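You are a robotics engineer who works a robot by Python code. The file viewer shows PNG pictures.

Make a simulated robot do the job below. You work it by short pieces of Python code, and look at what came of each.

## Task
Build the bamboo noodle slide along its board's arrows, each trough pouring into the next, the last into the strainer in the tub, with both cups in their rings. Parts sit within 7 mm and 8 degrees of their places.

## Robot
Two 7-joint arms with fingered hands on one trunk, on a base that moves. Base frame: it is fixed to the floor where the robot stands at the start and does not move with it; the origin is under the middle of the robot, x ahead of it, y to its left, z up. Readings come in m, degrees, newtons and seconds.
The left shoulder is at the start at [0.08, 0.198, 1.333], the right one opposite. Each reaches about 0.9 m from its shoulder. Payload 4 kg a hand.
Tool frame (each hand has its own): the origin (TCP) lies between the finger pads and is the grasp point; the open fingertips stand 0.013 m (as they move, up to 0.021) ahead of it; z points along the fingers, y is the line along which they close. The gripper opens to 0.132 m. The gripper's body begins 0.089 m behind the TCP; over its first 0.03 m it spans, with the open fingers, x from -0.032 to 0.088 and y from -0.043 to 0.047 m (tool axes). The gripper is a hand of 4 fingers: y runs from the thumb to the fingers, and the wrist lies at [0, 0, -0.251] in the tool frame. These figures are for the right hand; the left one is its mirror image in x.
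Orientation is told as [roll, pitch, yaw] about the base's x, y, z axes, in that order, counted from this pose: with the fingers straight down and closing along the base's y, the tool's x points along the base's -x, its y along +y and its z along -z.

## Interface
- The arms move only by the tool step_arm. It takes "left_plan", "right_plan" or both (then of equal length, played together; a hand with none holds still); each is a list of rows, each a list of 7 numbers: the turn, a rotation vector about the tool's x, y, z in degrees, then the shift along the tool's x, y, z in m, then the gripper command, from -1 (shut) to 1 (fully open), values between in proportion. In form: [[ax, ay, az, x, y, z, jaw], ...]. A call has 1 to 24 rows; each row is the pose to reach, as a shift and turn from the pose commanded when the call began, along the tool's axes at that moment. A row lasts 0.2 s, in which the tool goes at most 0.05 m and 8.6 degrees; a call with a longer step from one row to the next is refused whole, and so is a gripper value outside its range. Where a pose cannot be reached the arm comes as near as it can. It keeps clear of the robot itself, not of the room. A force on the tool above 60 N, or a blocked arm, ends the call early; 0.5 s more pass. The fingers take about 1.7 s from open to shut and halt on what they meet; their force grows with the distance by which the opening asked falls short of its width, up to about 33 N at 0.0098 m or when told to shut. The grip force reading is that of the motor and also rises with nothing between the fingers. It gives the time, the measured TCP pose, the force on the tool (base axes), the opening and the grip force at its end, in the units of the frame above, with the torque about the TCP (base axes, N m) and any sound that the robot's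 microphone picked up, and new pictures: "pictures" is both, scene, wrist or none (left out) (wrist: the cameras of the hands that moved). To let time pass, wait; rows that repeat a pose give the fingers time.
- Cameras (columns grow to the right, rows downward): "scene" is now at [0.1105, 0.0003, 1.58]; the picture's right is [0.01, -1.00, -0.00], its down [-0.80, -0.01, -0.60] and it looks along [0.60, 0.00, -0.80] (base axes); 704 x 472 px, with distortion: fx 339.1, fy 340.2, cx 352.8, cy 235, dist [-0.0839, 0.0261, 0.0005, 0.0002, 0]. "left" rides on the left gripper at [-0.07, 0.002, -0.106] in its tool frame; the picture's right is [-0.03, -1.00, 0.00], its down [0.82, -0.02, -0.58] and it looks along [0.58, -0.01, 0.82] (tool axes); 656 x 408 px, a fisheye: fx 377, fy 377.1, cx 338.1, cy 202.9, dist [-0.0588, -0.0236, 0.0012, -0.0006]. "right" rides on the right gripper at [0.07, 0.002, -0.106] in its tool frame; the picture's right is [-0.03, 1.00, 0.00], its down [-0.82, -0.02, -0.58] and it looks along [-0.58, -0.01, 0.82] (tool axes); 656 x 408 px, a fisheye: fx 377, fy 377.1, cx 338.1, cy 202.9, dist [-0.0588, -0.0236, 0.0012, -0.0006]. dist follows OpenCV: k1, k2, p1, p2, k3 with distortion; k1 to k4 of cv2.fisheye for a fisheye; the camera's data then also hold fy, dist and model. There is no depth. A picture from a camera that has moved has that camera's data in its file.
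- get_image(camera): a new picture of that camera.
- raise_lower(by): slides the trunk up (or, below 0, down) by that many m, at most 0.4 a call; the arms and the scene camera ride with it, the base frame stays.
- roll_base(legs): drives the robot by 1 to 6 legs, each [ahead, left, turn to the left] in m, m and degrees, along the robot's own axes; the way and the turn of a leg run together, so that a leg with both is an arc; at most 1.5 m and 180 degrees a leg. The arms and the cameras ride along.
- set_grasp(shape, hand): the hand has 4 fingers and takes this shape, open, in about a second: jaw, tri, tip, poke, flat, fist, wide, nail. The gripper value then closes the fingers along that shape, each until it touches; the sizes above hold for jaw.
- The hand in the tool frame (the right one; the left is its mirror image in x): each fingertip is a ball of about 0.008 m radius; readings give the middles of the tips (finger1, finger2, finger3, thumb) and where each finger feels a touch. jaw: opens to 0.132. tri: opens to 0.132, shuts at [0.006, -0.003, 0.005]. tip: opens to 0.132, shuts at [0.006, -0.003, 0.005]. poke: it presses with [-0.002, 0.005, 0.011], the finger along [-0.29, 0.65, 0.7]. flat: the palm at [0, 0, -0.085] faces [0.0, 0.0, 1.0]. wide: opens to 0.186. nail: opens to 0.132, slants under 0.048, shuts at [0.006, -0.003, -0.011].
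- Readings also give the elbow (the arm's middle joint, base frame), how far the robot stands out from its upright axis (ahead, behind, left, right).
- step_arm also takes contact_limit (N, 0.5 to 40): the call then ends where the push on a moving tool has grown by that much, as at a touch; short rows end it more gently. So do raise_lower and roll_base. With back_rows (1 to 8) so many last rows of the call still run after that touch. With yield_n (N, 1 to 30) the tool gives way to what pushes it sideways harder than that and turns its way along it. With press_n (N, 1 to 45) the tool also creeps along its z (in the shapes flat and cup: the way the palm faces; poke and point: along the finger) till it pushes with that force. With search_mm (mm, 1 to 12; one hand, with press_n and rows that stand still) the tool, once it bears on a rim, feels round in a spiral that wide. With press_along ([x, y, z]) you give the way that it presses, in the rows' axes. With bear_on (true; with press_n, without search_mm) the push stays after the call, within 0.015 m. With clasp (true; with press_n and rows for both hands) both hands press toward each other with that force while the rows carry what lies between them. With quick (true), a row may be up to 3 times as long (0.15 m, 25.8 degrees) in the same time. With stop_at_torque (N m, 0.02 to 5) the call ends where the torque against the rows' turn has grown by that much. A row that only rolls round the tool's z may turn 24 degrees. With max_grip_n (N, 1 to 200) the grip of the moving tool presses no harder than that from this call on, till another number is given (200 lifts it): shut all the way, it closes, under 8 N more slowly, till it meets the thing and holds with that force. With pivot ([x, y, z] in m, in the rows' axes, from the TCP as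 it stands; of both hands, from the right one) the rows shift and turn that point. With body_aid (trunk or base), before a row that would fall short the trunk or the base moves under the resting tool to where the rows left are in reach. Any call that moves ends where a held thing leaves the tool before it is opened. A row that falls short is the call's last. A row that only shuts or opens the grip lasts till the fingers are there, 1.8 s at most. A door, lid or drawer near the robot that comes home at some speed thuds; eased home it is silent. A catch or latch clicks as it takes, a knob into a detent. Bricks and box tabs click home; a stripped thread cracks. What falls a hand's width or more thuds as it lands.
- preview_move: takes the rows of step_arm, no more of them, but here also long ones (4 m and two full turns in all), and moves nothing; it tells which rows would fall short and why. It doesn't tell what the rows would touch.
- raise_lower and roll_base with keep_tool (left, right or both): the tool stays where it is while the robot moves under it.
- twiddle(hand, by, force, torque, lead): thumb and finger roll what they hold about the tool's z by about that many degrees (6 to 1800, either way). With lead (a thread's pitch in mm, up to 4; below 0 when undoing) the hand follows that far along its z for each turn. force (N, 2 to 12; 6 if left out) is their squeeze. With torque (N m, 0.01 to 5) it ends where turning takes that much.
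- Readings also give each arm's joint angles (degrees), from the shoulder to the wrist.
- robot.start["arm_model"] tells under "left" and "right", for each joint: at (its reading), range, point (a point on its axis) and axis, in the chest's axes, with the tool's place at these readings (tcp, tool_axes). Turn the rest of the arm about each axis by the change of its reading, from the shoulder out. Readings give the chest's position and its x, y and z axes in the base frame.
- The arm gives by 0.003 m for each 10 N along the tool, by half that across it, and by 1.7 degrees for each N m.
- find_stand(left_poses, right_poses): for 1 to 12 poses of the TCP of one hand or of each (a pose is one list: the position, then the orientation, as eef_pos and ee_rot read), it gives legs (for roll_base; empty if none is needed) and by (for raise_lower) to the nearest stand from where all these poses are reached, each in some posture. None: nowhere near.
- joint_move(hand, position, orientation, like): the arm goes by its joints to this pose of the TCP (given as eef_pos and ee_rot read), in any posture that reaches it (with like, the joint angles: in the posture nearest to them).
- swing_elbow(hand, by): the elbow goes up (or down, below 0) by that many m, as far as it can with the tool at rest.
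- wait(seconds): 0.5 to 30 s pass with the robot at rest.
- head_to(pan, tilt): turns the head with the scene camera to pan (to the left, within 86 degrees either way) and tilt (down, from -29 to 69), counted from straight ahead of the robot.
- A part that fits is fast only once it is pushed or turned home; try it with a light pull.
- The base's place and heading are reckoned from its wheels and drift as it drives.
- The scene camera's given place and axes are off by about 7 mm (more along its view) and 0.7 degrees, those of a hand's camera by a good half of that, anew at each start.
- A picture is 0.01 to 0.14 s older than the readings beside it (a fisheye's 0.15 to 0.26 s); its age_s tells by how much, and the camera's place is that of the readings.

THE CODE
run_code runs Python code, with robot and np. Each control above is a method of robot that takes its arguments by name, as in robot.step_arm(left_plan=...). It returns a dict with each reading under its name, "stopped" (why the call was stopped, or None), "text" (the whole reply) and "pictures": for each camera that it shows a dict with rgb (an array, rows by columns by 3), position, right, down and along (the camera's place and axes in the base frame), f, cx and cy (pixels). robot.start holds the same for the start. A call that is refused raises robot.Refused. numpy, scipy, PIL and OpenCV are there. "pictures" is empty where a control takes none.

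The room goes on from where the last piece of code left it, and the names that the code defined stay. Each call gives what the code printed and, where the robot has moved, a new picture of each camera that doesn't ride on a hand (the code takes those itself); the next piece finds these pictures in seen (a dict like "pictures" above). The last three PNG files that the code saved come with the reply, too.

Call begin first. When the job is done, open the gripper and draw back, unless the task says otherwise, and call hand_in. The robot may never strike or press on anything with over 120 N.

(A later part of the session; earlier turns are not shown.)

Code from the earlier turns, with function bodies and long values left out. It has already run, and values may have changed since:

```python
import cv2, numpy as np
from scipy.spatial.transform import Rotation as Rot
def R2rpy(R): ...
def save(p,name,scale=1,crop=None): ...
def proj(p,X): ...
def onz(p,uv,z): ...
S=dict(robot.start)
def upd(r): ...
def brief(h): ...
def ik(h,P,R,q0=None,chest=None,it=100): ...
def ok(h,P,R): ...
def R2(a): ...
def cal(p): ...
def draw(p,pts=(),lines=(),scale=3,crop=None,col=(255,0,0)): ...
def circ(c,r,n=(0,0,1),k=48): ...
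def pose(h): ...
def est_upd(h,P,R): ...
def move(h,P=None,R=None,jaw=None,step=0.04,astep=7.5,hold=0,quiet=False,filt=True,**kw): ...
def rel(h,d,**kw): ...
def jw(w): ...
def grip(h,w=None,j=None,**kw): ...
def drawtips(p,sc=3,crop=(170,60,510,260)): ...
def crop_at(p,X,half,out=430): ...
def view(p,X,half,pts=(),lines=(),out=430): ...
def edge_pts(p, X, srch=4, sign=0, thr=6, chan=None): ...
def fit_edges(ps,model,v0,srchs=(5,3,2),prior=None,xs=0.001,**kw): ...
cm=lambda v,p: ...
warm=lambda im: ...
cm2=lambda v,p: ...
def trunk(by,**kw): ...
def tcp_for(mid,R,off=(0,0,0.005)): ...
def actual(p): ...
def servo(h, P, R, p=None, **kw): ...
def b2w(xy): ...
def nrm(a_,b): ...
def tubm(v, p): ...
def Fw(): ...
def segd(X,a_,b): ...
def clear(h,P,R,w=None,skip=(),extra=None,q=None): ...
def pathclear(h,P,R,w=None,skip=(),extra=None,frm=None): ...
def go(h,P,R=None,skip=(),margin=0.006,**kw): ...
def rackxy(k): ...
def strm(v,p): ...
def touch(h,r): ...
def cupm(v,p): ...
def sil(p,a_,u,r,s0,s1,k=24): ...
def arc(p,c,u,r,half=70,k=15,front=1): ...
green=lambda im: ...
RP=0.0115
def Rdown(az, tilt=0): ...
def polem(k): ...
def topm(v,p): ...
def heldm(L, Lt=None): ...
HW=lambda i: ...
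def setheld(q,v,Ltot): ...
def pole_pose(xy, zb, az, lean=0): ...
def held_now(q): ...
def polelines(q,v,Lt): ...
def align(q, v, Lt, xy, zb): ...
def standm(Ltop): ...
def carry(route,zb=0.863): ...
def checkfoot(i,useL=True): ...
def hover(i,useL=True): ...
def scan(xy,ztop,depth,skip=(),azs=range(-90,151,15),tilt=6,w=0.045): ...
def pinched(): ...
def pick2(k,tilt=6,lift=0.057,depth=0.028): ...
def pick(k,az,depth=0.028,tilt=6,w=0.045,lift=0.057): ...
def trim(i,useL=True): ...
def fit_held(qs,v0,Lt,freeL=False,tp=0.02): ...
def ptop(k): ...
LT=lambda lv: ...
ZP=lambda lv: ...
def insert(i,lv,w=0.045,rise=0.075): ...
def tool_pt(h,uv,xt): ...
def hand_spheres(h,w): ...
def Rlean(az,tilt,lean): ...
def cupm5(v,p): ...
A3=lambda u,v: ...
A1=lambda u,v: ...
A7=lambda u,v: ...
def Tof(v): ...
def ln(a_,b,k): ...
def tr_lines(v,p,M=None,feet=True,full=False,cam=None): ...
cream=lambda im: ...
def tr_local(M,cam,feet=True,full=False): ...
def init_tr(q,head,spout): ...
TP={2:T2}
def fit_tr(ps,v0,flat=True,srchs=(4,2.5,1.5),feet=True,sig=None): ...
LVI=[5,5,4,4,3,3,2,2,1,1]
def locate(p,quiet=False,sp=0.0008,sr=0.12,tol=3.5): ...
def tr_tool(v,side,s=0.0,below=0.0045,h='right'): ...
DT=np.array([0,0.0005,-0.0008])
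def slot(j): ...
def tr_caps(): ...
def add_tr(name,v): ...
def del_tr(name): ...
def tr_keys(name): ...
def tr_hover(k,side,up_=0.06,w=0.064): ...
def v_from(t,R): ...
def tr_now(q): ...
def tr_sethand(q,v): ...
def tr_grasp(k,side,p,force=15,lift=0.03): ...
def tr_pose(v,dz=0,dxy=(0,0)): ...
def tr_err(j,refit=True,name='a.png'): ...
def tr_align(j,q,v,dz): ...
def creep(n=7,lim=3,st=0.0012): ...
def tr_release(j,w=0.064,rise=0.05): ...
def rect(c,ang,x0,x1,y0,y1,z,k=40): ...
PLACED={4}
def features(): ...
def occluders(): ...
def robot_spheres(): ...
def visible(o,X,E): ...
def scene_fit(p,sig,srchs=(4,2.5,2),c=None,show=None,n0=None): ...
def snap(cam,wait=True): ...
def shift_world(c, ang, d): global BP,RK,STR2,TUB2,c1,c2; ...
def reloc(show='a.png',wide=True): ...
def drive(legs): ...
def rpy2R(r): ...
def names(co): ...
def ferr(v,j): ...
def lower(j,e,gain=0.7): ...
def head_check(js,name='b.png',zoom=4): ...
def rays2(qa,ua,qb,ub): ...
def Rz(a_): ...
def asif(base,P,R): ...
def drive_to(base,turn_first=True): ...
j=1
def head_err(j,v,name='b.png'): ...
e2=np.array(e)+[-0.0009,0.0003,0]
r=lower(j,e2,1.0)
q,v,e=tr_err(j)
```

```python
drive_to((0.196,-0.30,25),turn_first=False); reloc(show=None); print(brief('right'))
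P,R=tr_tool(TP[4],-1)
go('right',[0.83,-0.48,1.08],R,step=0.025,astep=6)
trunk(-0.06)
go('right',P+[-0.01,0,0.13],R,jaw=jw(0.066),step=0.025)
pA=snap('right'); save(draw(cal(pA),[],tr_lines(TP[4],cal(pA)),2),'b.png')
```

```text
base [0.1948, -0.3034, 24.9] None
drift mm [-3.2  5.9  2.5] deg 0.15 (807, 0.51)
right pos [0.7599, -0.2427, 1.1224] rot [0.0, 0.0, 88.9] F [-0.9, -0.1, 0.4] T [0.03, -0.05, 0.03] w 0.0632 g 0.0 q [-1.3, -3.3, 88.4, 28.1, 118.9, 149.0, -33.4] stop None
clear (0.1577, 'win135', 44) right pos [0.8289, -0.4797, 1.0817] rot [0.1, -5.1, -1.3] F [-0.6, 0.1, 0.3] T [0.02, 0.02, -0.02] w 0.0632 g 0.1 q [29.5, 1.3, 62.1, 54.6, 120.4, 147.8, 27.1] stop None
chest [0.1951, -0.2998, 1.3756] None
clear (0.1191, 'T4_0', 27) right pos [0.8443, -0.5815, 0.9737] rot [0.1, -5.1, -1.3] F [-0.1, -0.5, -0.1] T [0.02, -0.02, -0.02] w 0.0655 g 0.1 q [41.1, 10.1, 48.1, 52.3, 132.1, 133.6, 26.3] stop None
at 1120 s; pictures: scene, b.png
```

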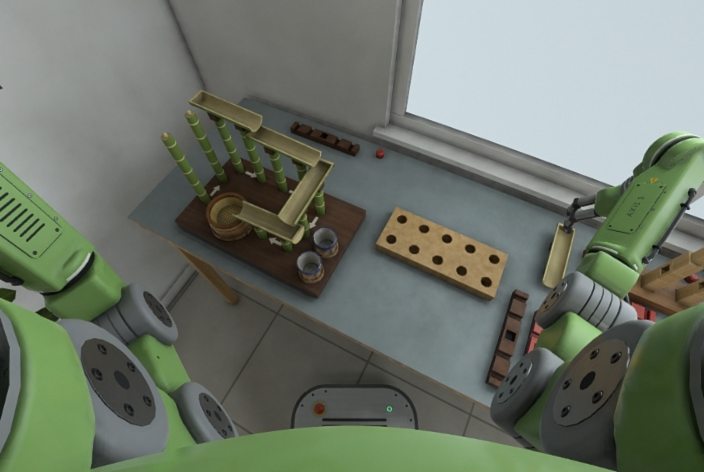

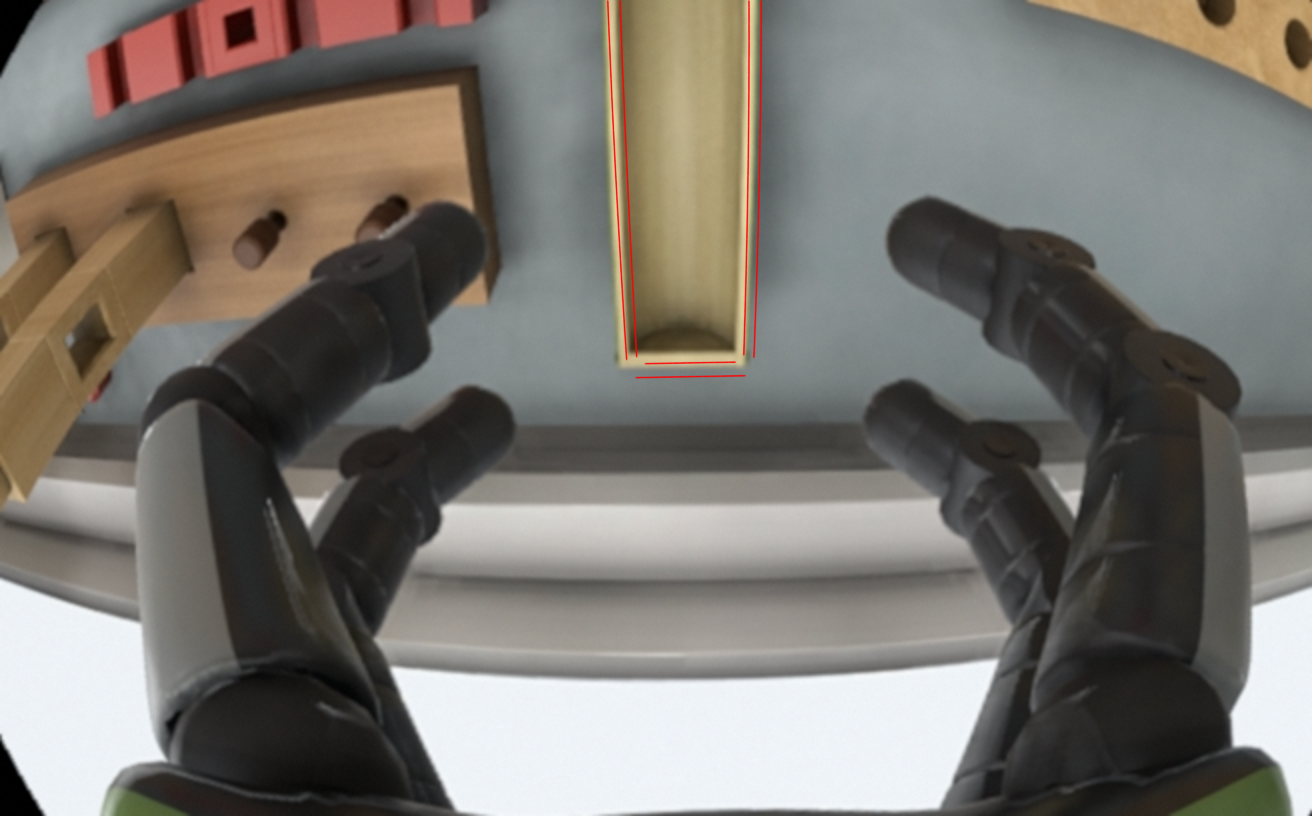

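```python
TP[4][0]-=0.005; TP[4][1]-=0.003
pT=tr_hover(4,-1,up_=0.06,w=0.066)
qa,qb=cal(pA),cal(pT); t5,R5=Tof(TP[4])
print('stand corner',(R5.T@(onz(qa,[np.array([461,84])/2],0.83)[0]-t5)).round(3),(R5.T@(onz(qa,[np.array([487,303])/2],0.83)[0]-t5)).round(3))
```

```text
fit [ 0.8518 -0.5823  0.8007] [178.06   0.    -0.  ] 0.26 126 moved mm [ 2.4  1.  -0.3]
(0.1105, 'sill', 11) True [41.2, 13.5, 35.8, 52.2, 141.1, 119.0, 35.0]
stand corner [0.019 0.074 0.029] [-0.071  0.076  0.029]
at 1121 s; pictures: scene, a.png
```

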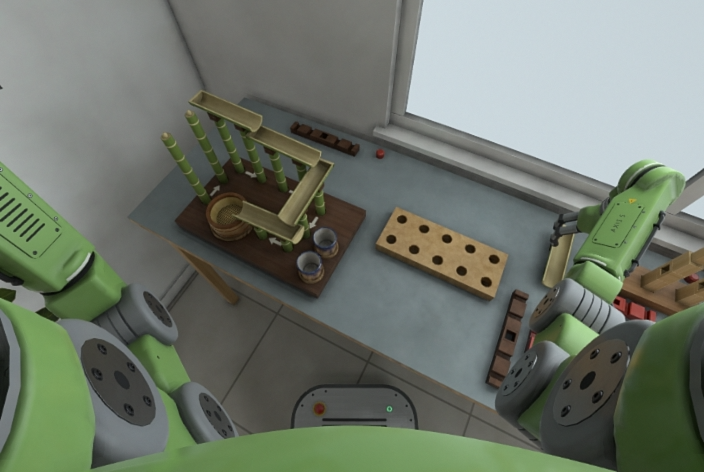

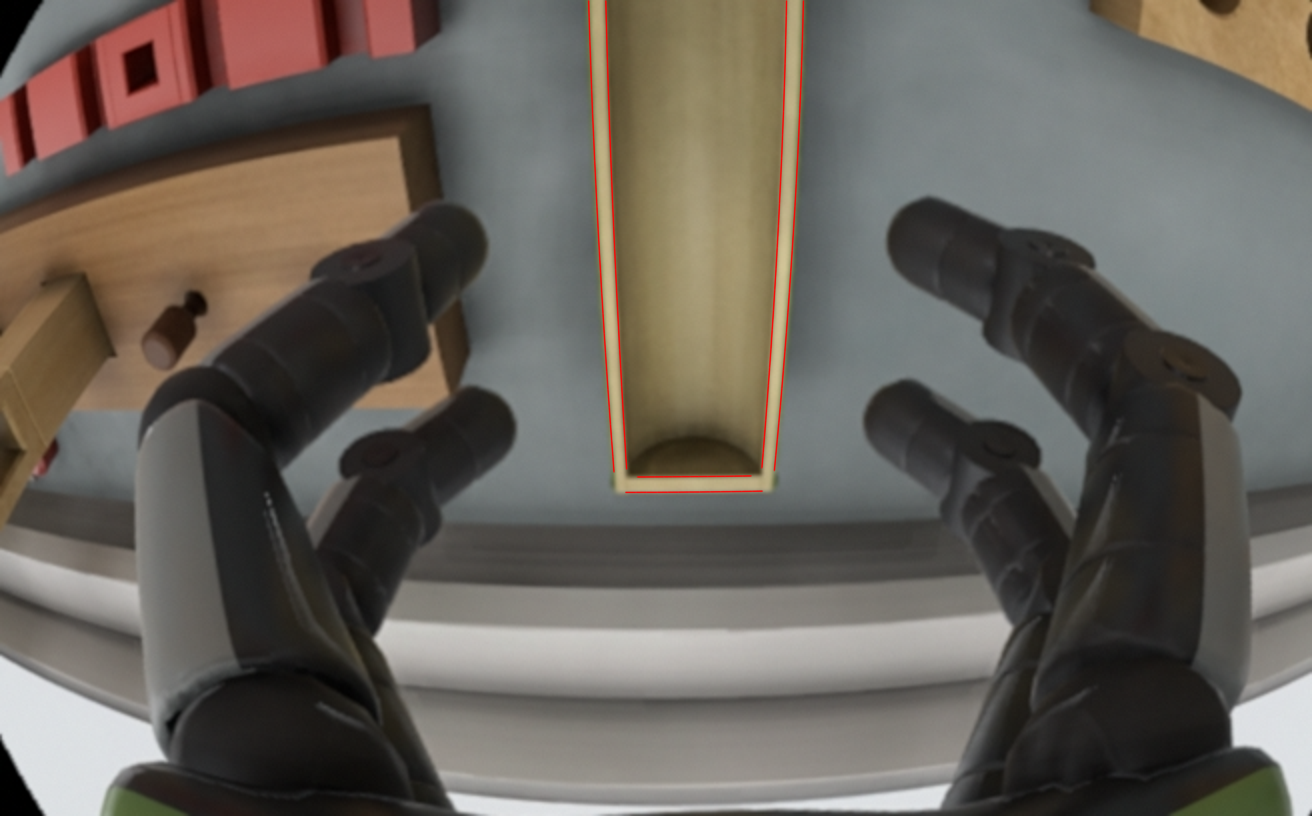

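```python
tr_grasp(4,-1,pT)
```

```text
close fit [ 0.8533 -0.5815  0.8016] [177.96   0.02   0.  ] 0.36 132 corr [ 1.5 -0.7  1.7]
before [0.0034 0.0002 0.0414] 0.8006377684712546
right_fingertips: [[0.018, 0.0281, 0.0044], [-0.0183, 0.0283, 0.0046], [-0.0182, -0.028, 0.0053], [0.0188, -0.0277, 0.0046]]
right_touch: [[0.0178, 0.023, 0.0029], [-0.0177, 0.0228, 0.0039], [-0.0178, -0.0235, 0.0039], [0.0195, -0.0227, 0.0034]]
right pos [0.8514, -0.5793, 0.8417] rot [0.1, -5.0, -1.7] F [0.0, 0.2, 0.2] T [-0.03, -0.01, -0.01] w 0.0418 g 14.5 q [40.8, 17.0, 26.3, 49.0, 147.7, 106.0, 42.4] stop None
held [ 0.8515 -0.5805  0.8312] [177.93   0.76  -0.34] 0.2 115 [0.0044 0.0009 0.0402] right pos [0.8506, -0.5804, 0.8721] rot [0.1, -5.0, -1.7] F [-0.3, 0.1, -1.1] T [-0.01, 0.05, 0.01] w 0.0418 g 14.9 q [40.8, 15.1, 30.7, 51.2, 144.4, 112.6, 39.3] stop None
at 1130 s; pictures: scene, a.png
```

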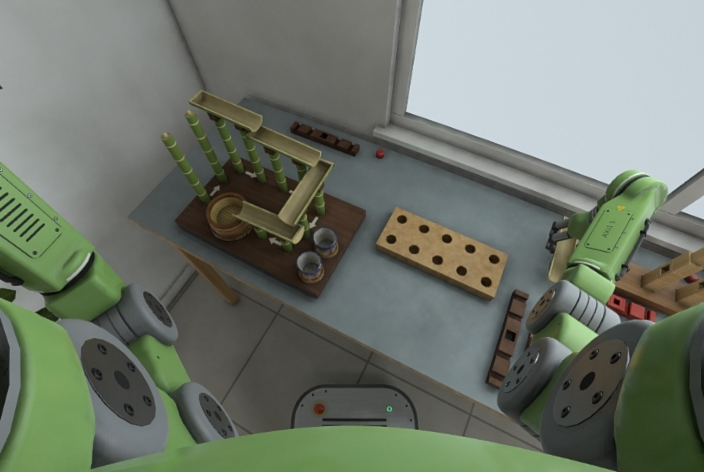

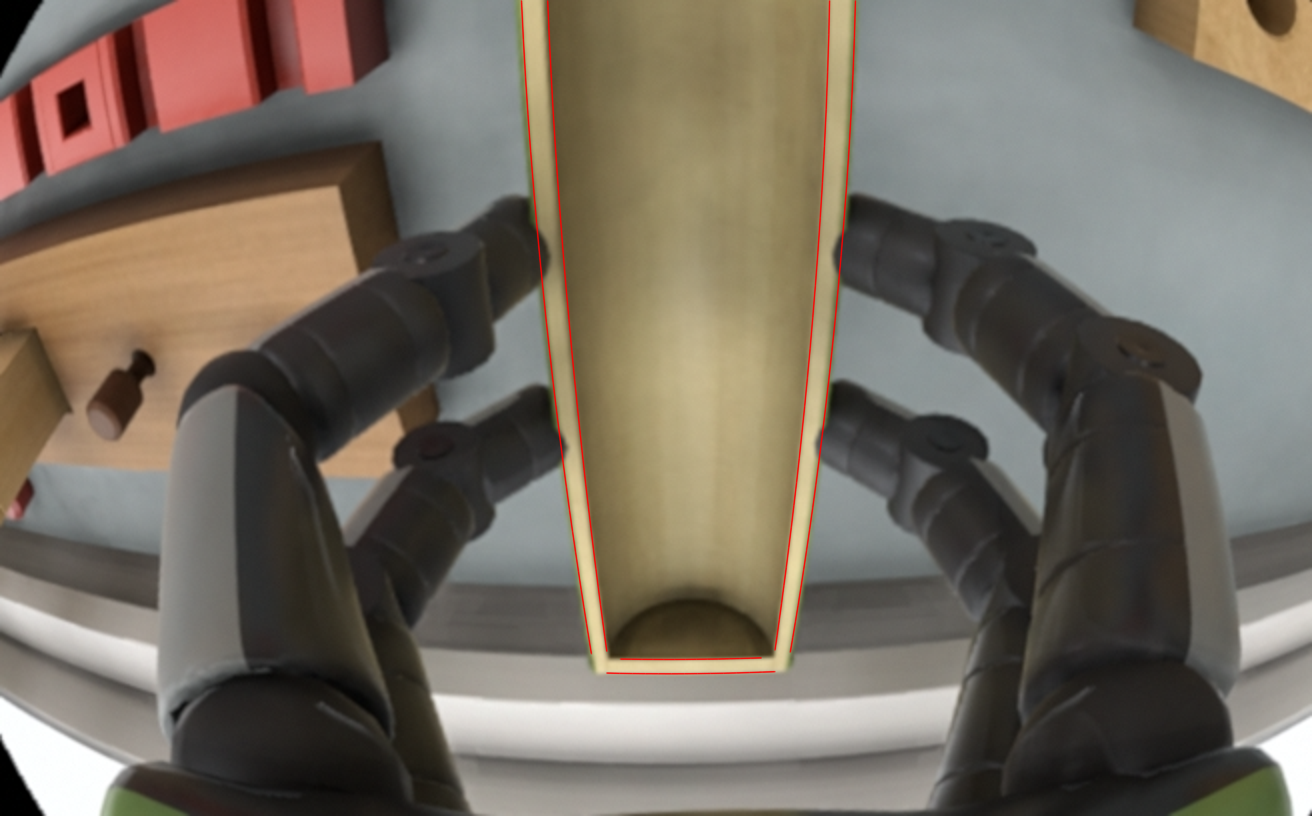

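```python
rel('right',[-0.01,0.01,0.10],step=0.02,quiet=True)
go('right',[0.83,-0.48,1.03],step=0.02)
trunk(0.06)
BS=(0.2,0.08,6)
P,R=tr_pose(slot(0),0.04); Pc,Rc=asif(BS,[0.74,-0.05,1.12],Rz(-90)@R); print(P,Pc,R2rpy(Rc))
go('right',Pc,Rc,step=0.02,astep=6)
drive_to(BS); reloc(); print(brief('right')); print(S['left_eef_pos'])
P,R=tr_pose(slot(0),0.04)
for X in ([0.73,0.03,1.14],[0.69,0.2,P[2]],P,P-[0,0,0.04]):
    qq,ee=ik('right',np.array(X),R); print(X,qq.round(0),round(ee,4),ok('right',np.array(X),R))
```

```text
clear (0.0895, 'win95', 89) right pos [0.8285, -0.4776, 1.0315] rot [0.0, -4.8, -1.6] F [0.4, -0.1, -0.7] T [0.0, 0.01, 0.0] w 0.0418 g 14.9 q [29.1, 1.8, 61.3, 55.2, 119.1, 149.3, 26.6] stop None
chest [0.1956, -0.2996, 1.4295] None
[0.6378 0.3499 1.1641] [ 0.7478 -0.2515  1.12  ] [ -0.2718  -4.1282 107.3759]
clear (0.1023, 'win111', 45) right pos [0.748, -0.2506, 1.12] rot [-0.4, -4.0, 107.2] F [-0.7, 1.2, -0.5] T [0.03, -0.01, 0.02] w 0.0417 g 15.1 q [1.3, -9.2, 91.7, 32.1, 122.6, 150.0, -53.4] stop None
base [0.2, 0.0806, 5.2] None
drift mm [-1.9 -4.6  0.7] deg -0.3 (797, 0.37)
right pos [0.7365, -0.0604, 1.1195] rot [-0.4, -3.7, 87.4] F [-0.5, 0.9, -0.9] T [0.01, -0.03, -0.01] w 0.0417 g 15.2 q [1.1, -9.1, 91.8, 31.9, 122.2, 150.0, -53.3] stop None
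[0.6098, 0.6528, 1.4053]
[0.73, 0.03, 1.14] [ -12.    4.   94.   12.  119.  151. -133.] 0.0001 True
[0.69, 0.2, np.float64(1.1640708825330697)] [ -31.   21.   83.    5.  124.  147. -110.] 0.0001 True
[0.6376 0.3457 1.1641] [-46.  43.  55.   8. 131. 139. -88.] 0.0 True
[0.6376 0.3457 1.1241] [-46.  39.  53.  11. 135. 133. -84.] 0.0001 True
at 1145 s; pictures: scene, a.png
```

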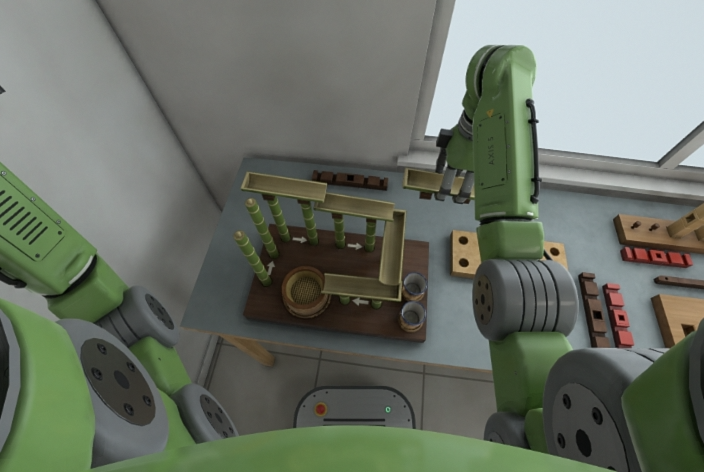

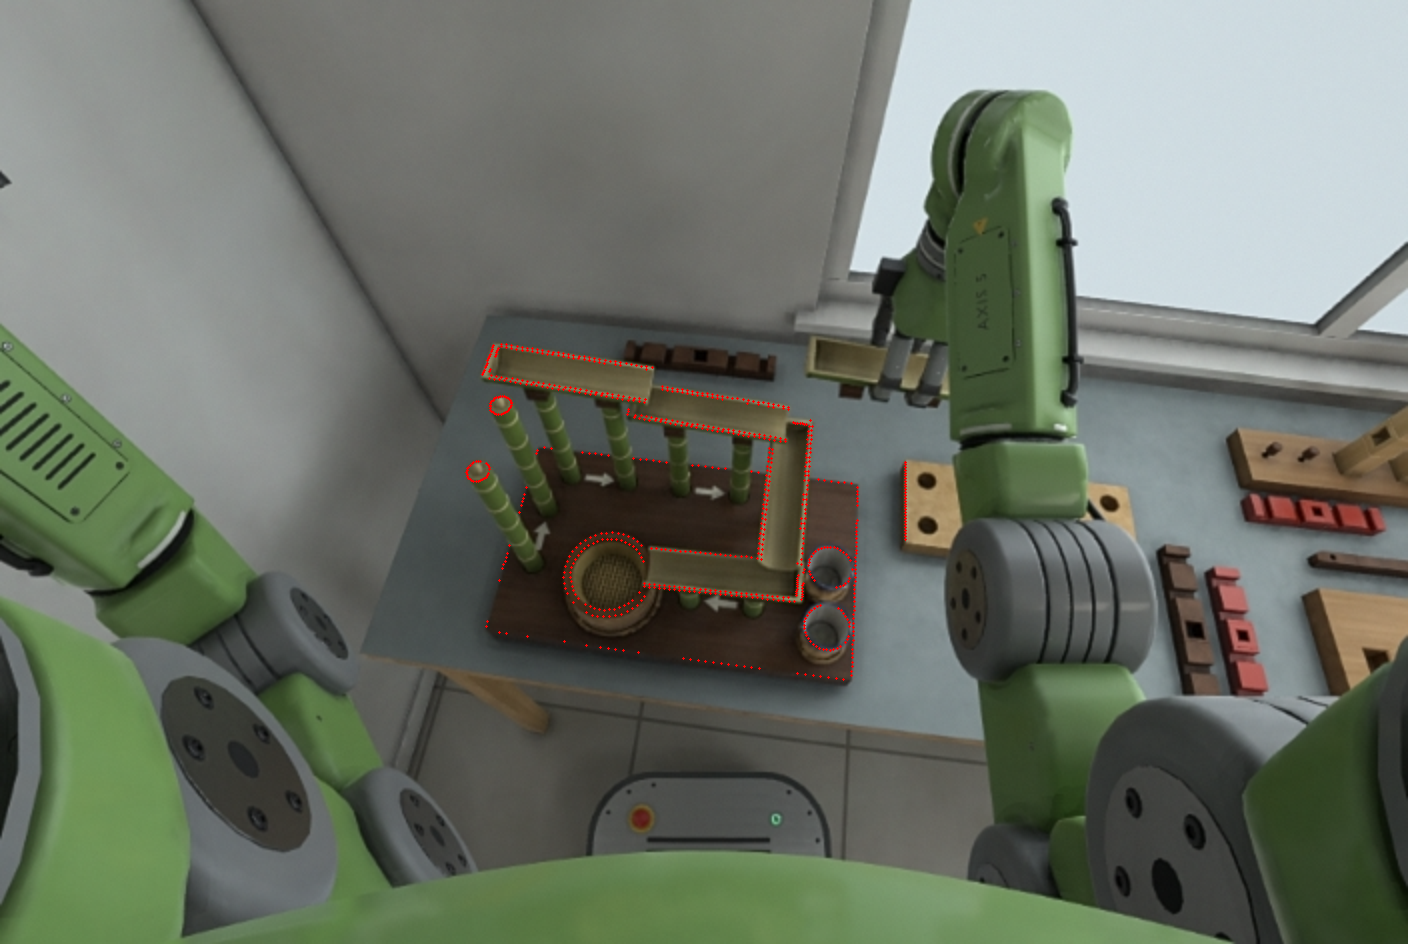

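```python
j=0; P,R=tr_pose(slot(0),0.042)
go('right',[0.74,0.02,1.14],R,step=0.02,astep=6)
go('right',[0.70,0.18,P[2]],R,step=0.015)
go('right',P,R,step=0.015)
P,R=tr_pose(slot(j),0.03); go('right',P,R,step=0.006,skip=('P0','P1'))
q,v,e=tr_err(j); vv=head_err(j,v)
```

```text
clear (0.0697, 'S2_0', 204) right pos [0.7394, 0.021, 1.1398] rot [-0.1, -4.3, 178.1] F [0.5, 0.3, 0.8] T [-0.01, -0.03, 0.03] w 0.0414 g 14.8 q [-10.0, 6.5, 92.8, 11.4, 117.4, 152.7, -136.3] stop None
clear (0.0555, 'S1_6', 206) right pos [0.6984, 0.1781, 1.1664] rot [-0.5, -3.8, 178.1] F [0.1, 0.6, 0.4] T [0.0, 0.03, -0.04] w 0.0414 g 15.0 q [-28.7, 18.7, 82.4, 13.2, 112.6, 159.8, -123.0] stop None
clear (0.0239, 'P0', 204) right pos [0.6397, 0.3446, 1.1671] rot [-0.5, -3.8, 178.1] F [-0.7, -0.1, -0.1] T [-0.01, 0.01, 0.01] w 0.0414 g 14.9 q [-46.0, 41.7, 49.9, 20.8, 120.5, 151.6, -98.3] stop None
clear (0.0393, 'S1_0', 131) right pos [0.6392, 0.3462, 1.1527] rot [-0.3, -4.2, 178.1] F [0.1, -0.2, -0.9] T [0.0, 0.0, -0.02] w 0.0414 g 14.5 q [-46.1, 41.0, 49.3, 20.5, 123.5, 148.3, -95.6] stop None
foot err (along,across,up) mm [ 1.  -0.9 29.1] [ 1.  -1.  28.8] roll 0.86 0.34 95 True F [0.0, -0.5, -1.6] [0.0, -0.01, 0.01]
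head: foot err [[1.0, -0.3, 29.1], [1.0, -0.5, 28.8]] 0.24 86 (174, 0.24)
at 1157 s; pictures: scene, a.png, b.png
```

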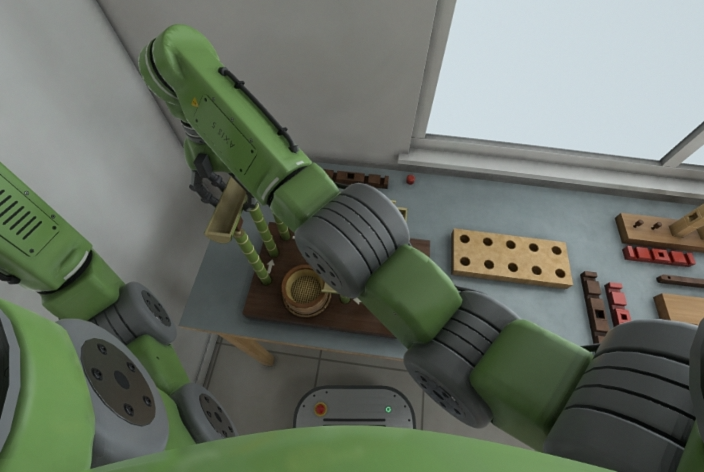

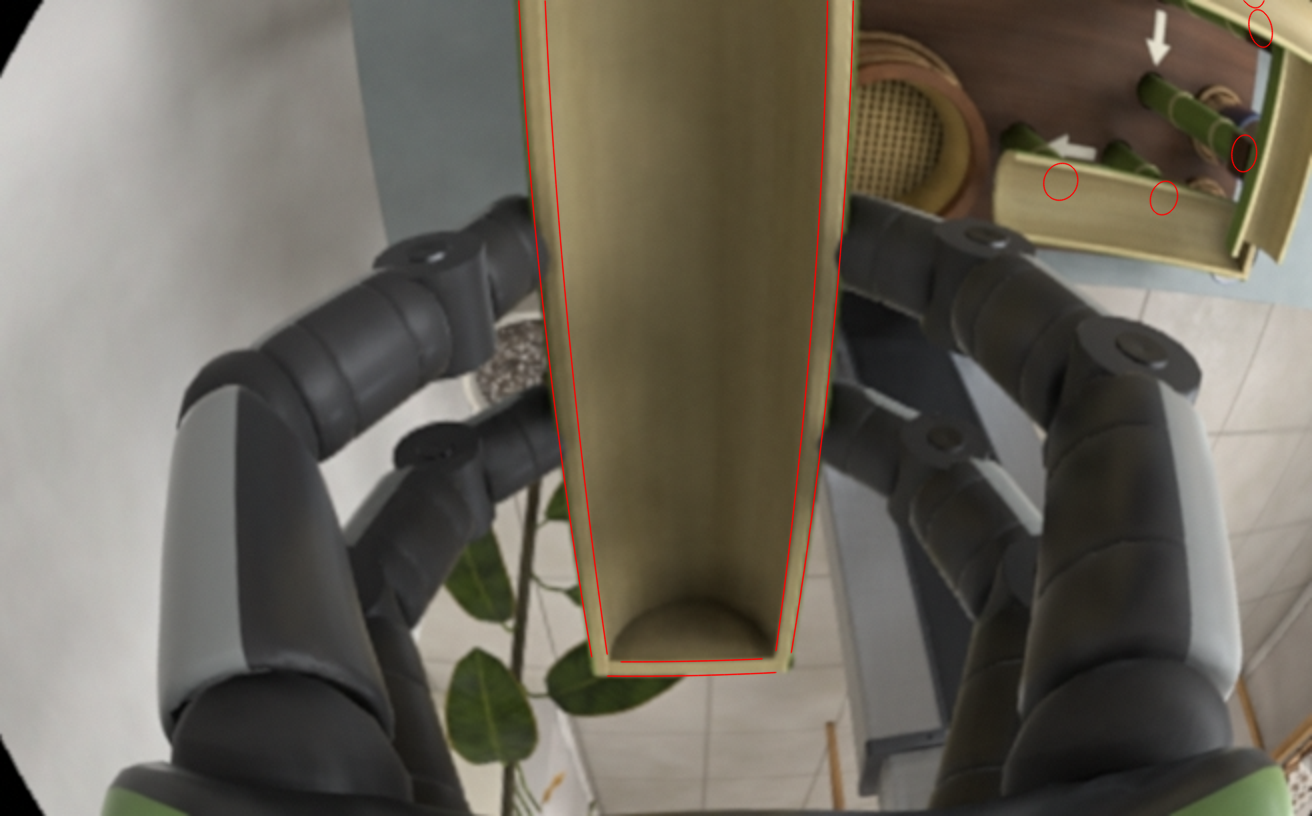

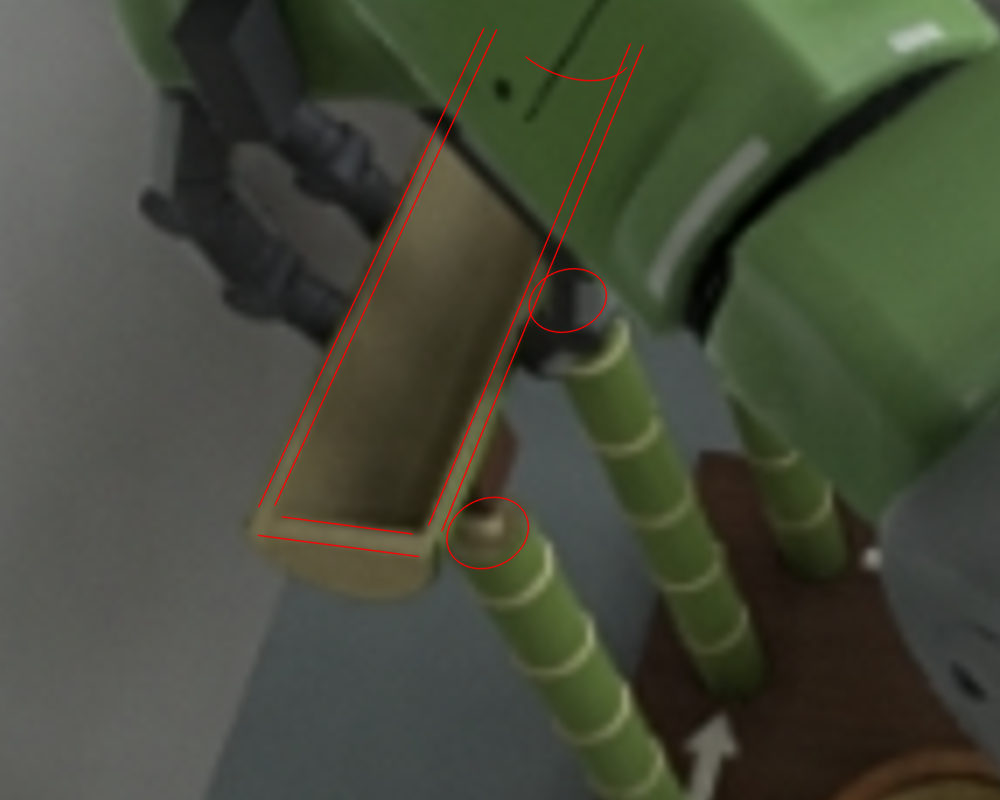

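```python
tr_sethand(q,v); tr_align(j,q,v,0.021); q,v,e=tr_err(j); vv=head_err(j,v)
```

```text
foot err (along,across,up) mm [-0.   0.6 21.8] [-0.   0.5 21.5] roll 0.02 0.28 92 True F [0.5, -0.3, -0.7] [-0.02, -0.02, 0.03]
head: foot err [[0.3, 0.0, 21.8], [0.3, -0.1, 21.5]] 0.23 87 (173, 0.22)
at 1159 s; pictures: scene, a.png, b.png
```

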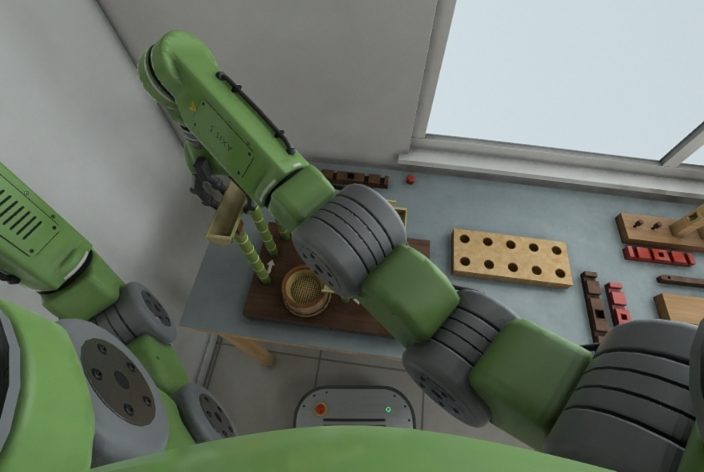

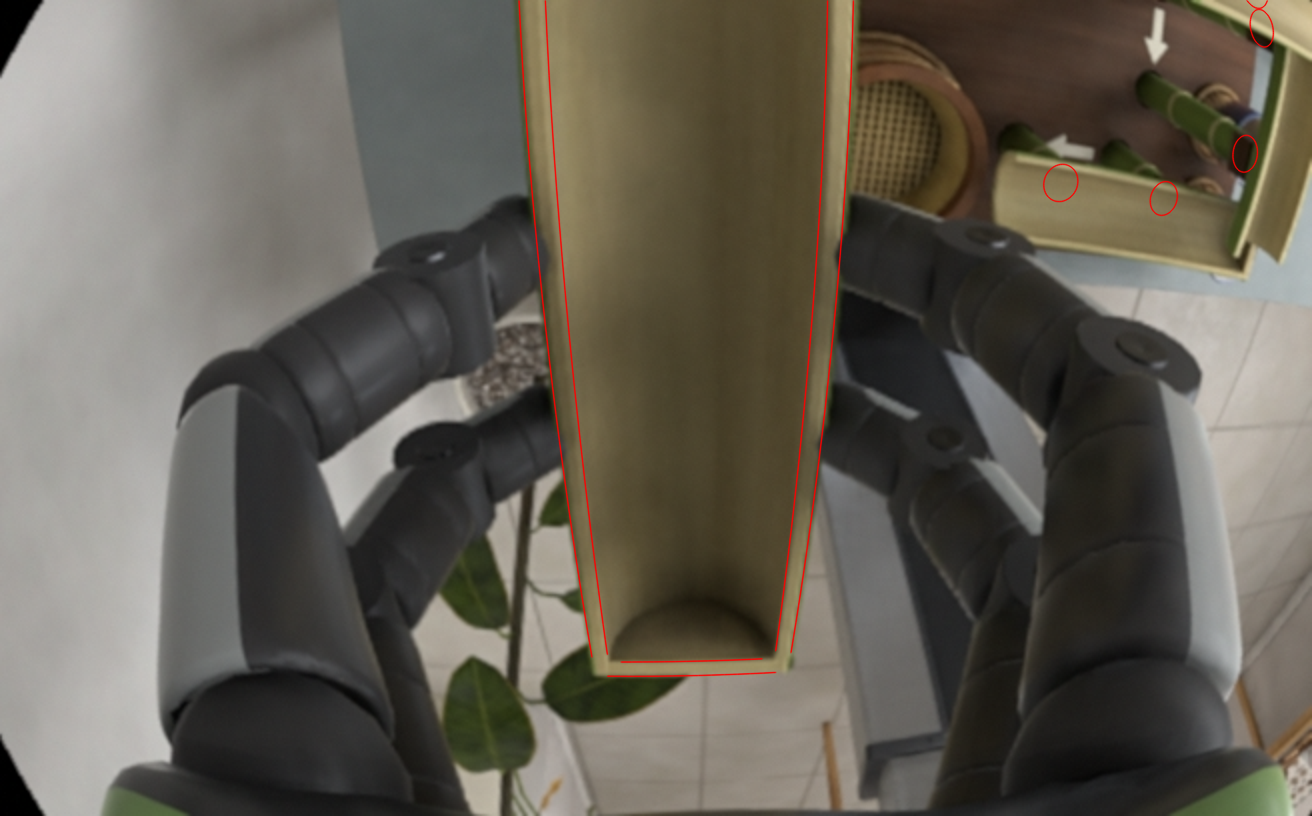

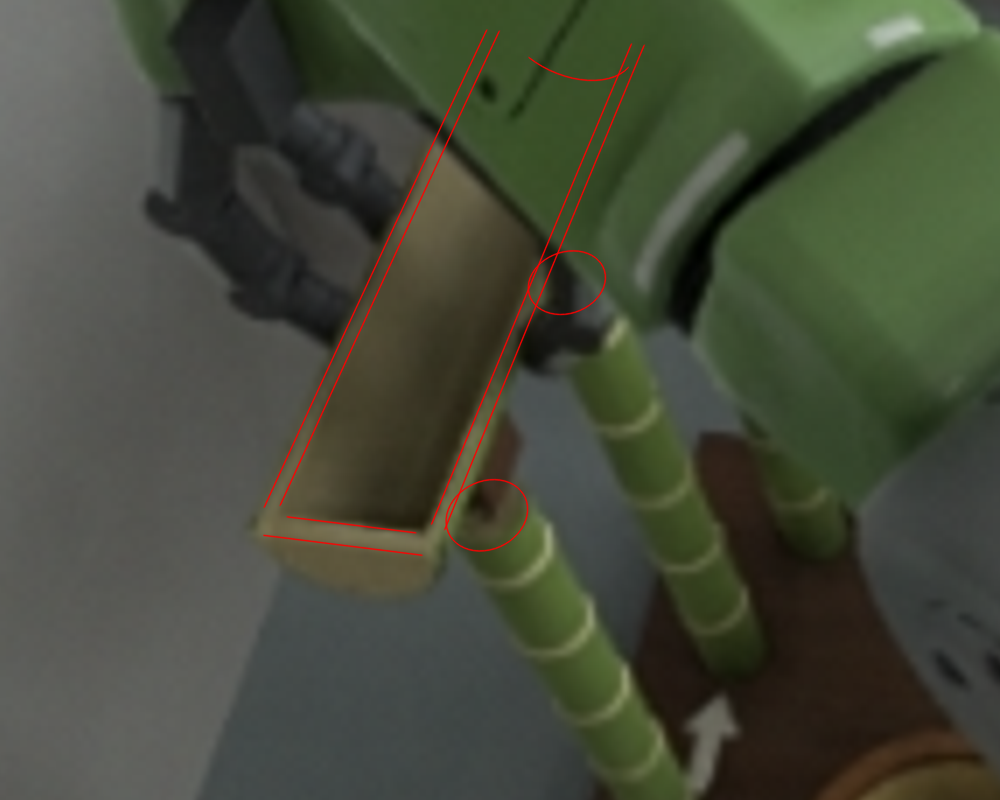

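```python
r=lower(j,e,0.5)
if not r['stopped']: print(creep(n=6))
q,v,e=tr_err(j)
```

```text
right pos [0.6355, 0.3468, 1.1271] rot [0.6, -4.1, 178.0] F [-0.7, 0.4, -1.1] T [0.02, 0.01, 0.02] w 0.0421 g 14.8 q [-46.5, 39.9, 45.7, 23.1, 125.2, 145.4, -93.1] stop None
height now mm 2.6
1.1271 [0.1, -0.7, -0.2] [-0.03, -0.01, 0.0]
1.1245 [0.3, 0.4, -0.5] [0.03, 0.02, -0.01]
1.1242 [-0.5, 0.7, 0.0] [0.0, 0.0, 0.02]
1.1237 [0.7, -0.1, 2.4] [0.01, 0.05, -0.02]
1.124 [-0.3, -0.7, 5.0] [0.01, 0.01, -0.01]
True
foot err (along,across,up) mm [-0.2 -1.3  1.1] [-0.2 -0.9  1.8] roll 0.12 0.33 95 True F [0.2, 0.7, 3.9] [0.04, 0.03, 0.03]
at 1167 s; pictures: scene, a.png
```

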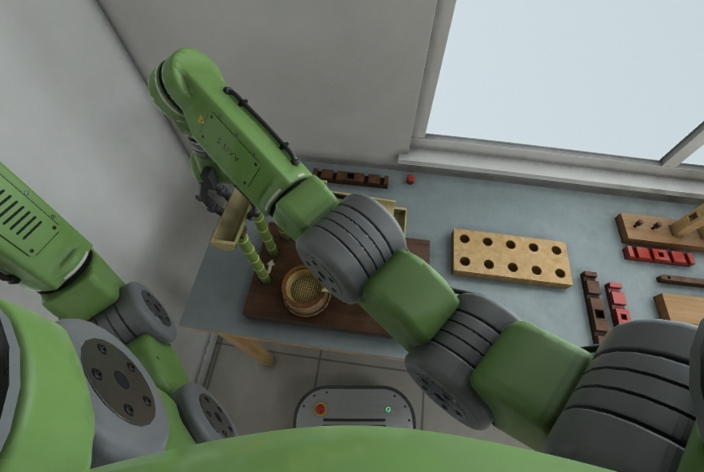

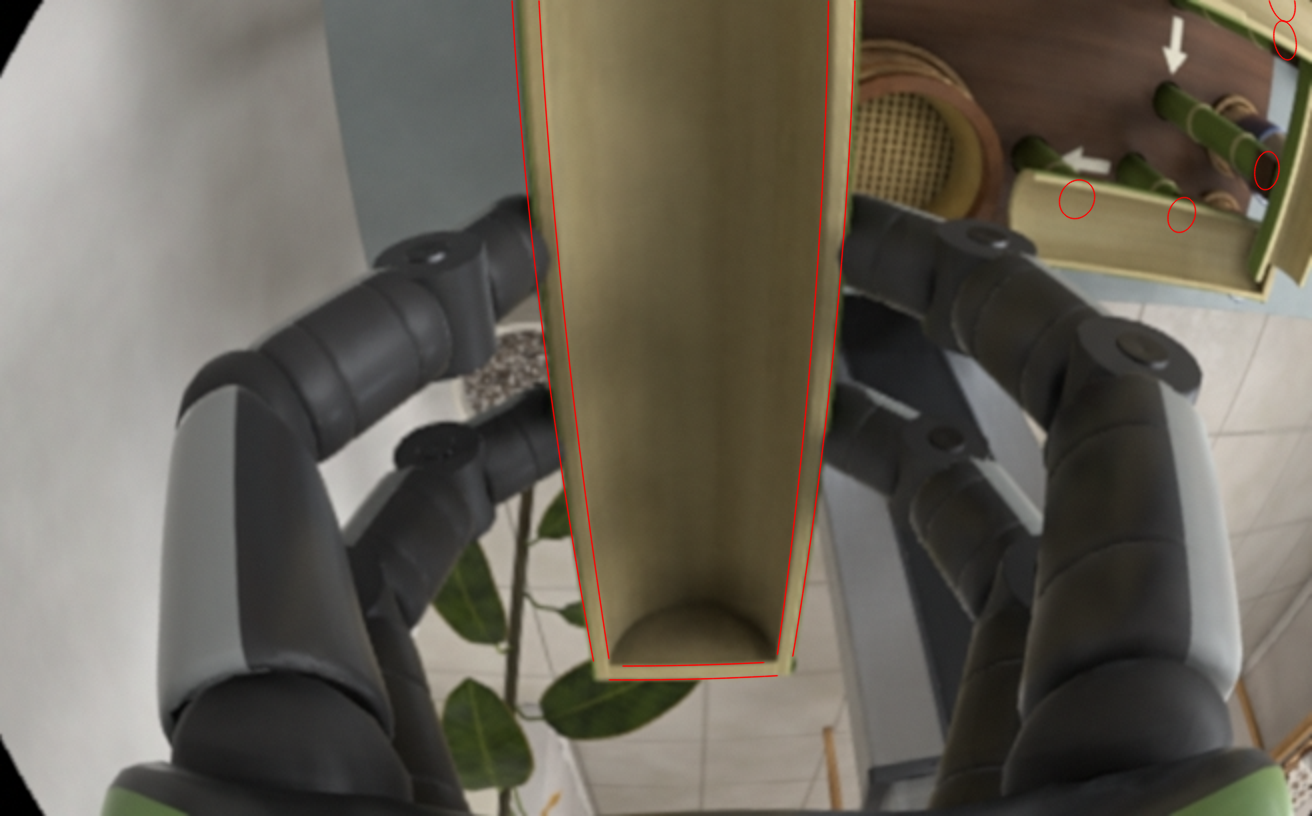

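```python
tr_release(0,rise=0.045); PLACED.add(0)
print(brief('right'))
go('right',[0.70,0.18,1.17],step=0.015)
go('right',[0.74,0.02,1.14],step=0.02)
go('right',[0.72,-0.16,1.11],Rdown(80,0),step=0.025,astep=6)
head_check([0,1,2,3,4])
```

```text
released [ 1.4 -1.2  1.5] [-0.35  0.02  0.58] 0.26 100
right pos [0.637, 0.3451, 1.1666] rot [0.5, -4.1, 178.0] F [-0.1, 0.3, -0.2] T [0.02, 0.02, -0.03] w 0.0633 g 0.0 q [-46.3, 43.0, 50.4, 17.4, 121.5, 150.1, -96.9] stop None
clear (0.029, 'S0_6', 0) right pos [0.6985, 0.1804, 1.1711] rot [0.5, -4.1, 178.0] F [0.2, -0.5, -0.2] T [0.02, -0.02, -0.01] w 0.0633 g 0.0 q [-29.2, 21.2, 83.4, 8.1, 114.1, 157.4, -120.7] stop None
clear (0.08, 'S1_6', 18) right pos [0.7411, 0.0212, 1.1408] rot [0.6, -4.1, 178.0] F [0.3, 0.6, -1.1] T [0.0, 0.01, 0.04] w 0.0633 g 0.1 q [-10.4, 8.4, 92.2, 11.7, 112.6, 157.5, -140.1] stop None
clear (0.0965, 'S2_6', 0) right pos [0.722, -0.1627, 1.1101] rot [0.0, 0.1, 80.2] F [0.0, -0.3, 0.7] T [0.02, 0.01, 0.02] w 0.0633 g 0.0 q [12.4, -10.4, 89.1, 39.7, 104.7, 165.0, -72.4] stop None
slot 0 [[0.5, -1.2, -0.4], [0.5, -1.2, -0.6]] 0.1 119
slot 1 [[-3.0, 11.4, -11.5], [-3.0, 11.6, -11.5]] 0.2 122
slot 2 [[-0.4, 1.3, 0.6], [-0.4, 1.9, 0.7]] 0.19 127
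slot 3 [[0.8, -0.0, 0.1], [0.8, 0.4, 0.1]] 0.1 109
slot 4 [[-0.3, -3.9, -1.0], [-0.3, -4.0, -1.2]] 0.13 114
at 1181 s; pictures: scene, b.png
```

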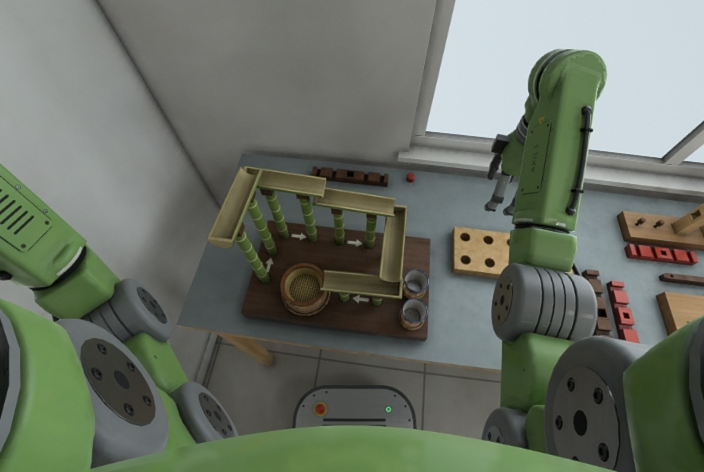

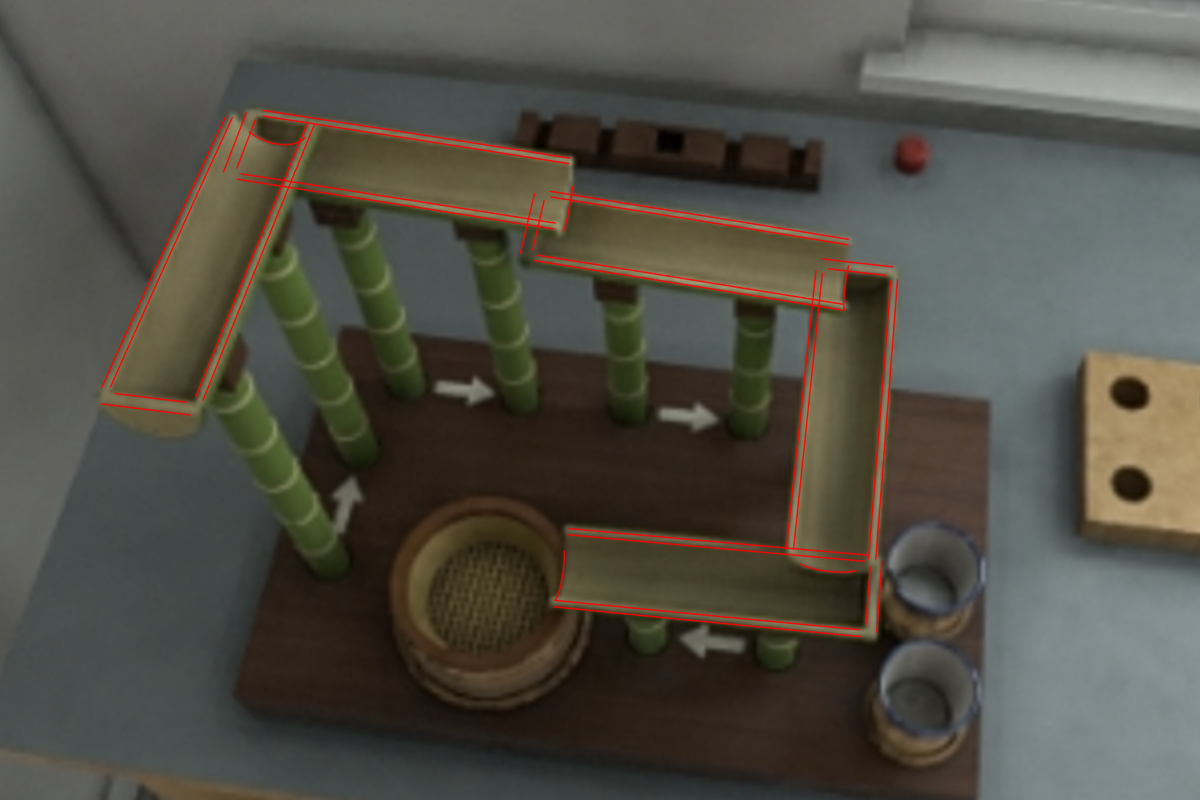

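```python
def lookR(az,pitch):
    return Rz(az)@Rot.from_euler('y',-pitch,degrees=True).as_matrix()@np.diag([-1.,1,-1])
Rv=lookR(80,32); print(Rv@[-0.58,-0.01,0.82])
go('right',[0.64,-0.12,1.07],Rv,jaw=1.0,step=0.02,astep=5,margin=0.04)
upd(robot.wait(seconds=1))
pv1=snap('right'); q1=locate(pv1)
save(draw(q1,[],[],2),'a.png')
save(draw(q1,[],sum([tr_lines(slot(j),q1,feet=False) for j in range(5)],[]),2),'b.png')
```

```text
[ 0.1707  0.9106 -0.388 ]
clear (0.1333, 'S3_6', 9) right pos [0.6404, -0.1207, 1.0704] rot [0.0, -32.0, 79.8] F [0.0, -0.6, -0.4] T [0.03, -0.01, 0.0] w 0.1319 g 0.1 q [29.4, -32.9, 81.9, 66.1, 140.7, 164.9, -72.6] stop None
locate [13] rot [ 0.07 -0.    0.  ] mm [-0.   0.4  0.4] rms 0.25
at 1185 s; pictures: scene, a.png, b.png
```

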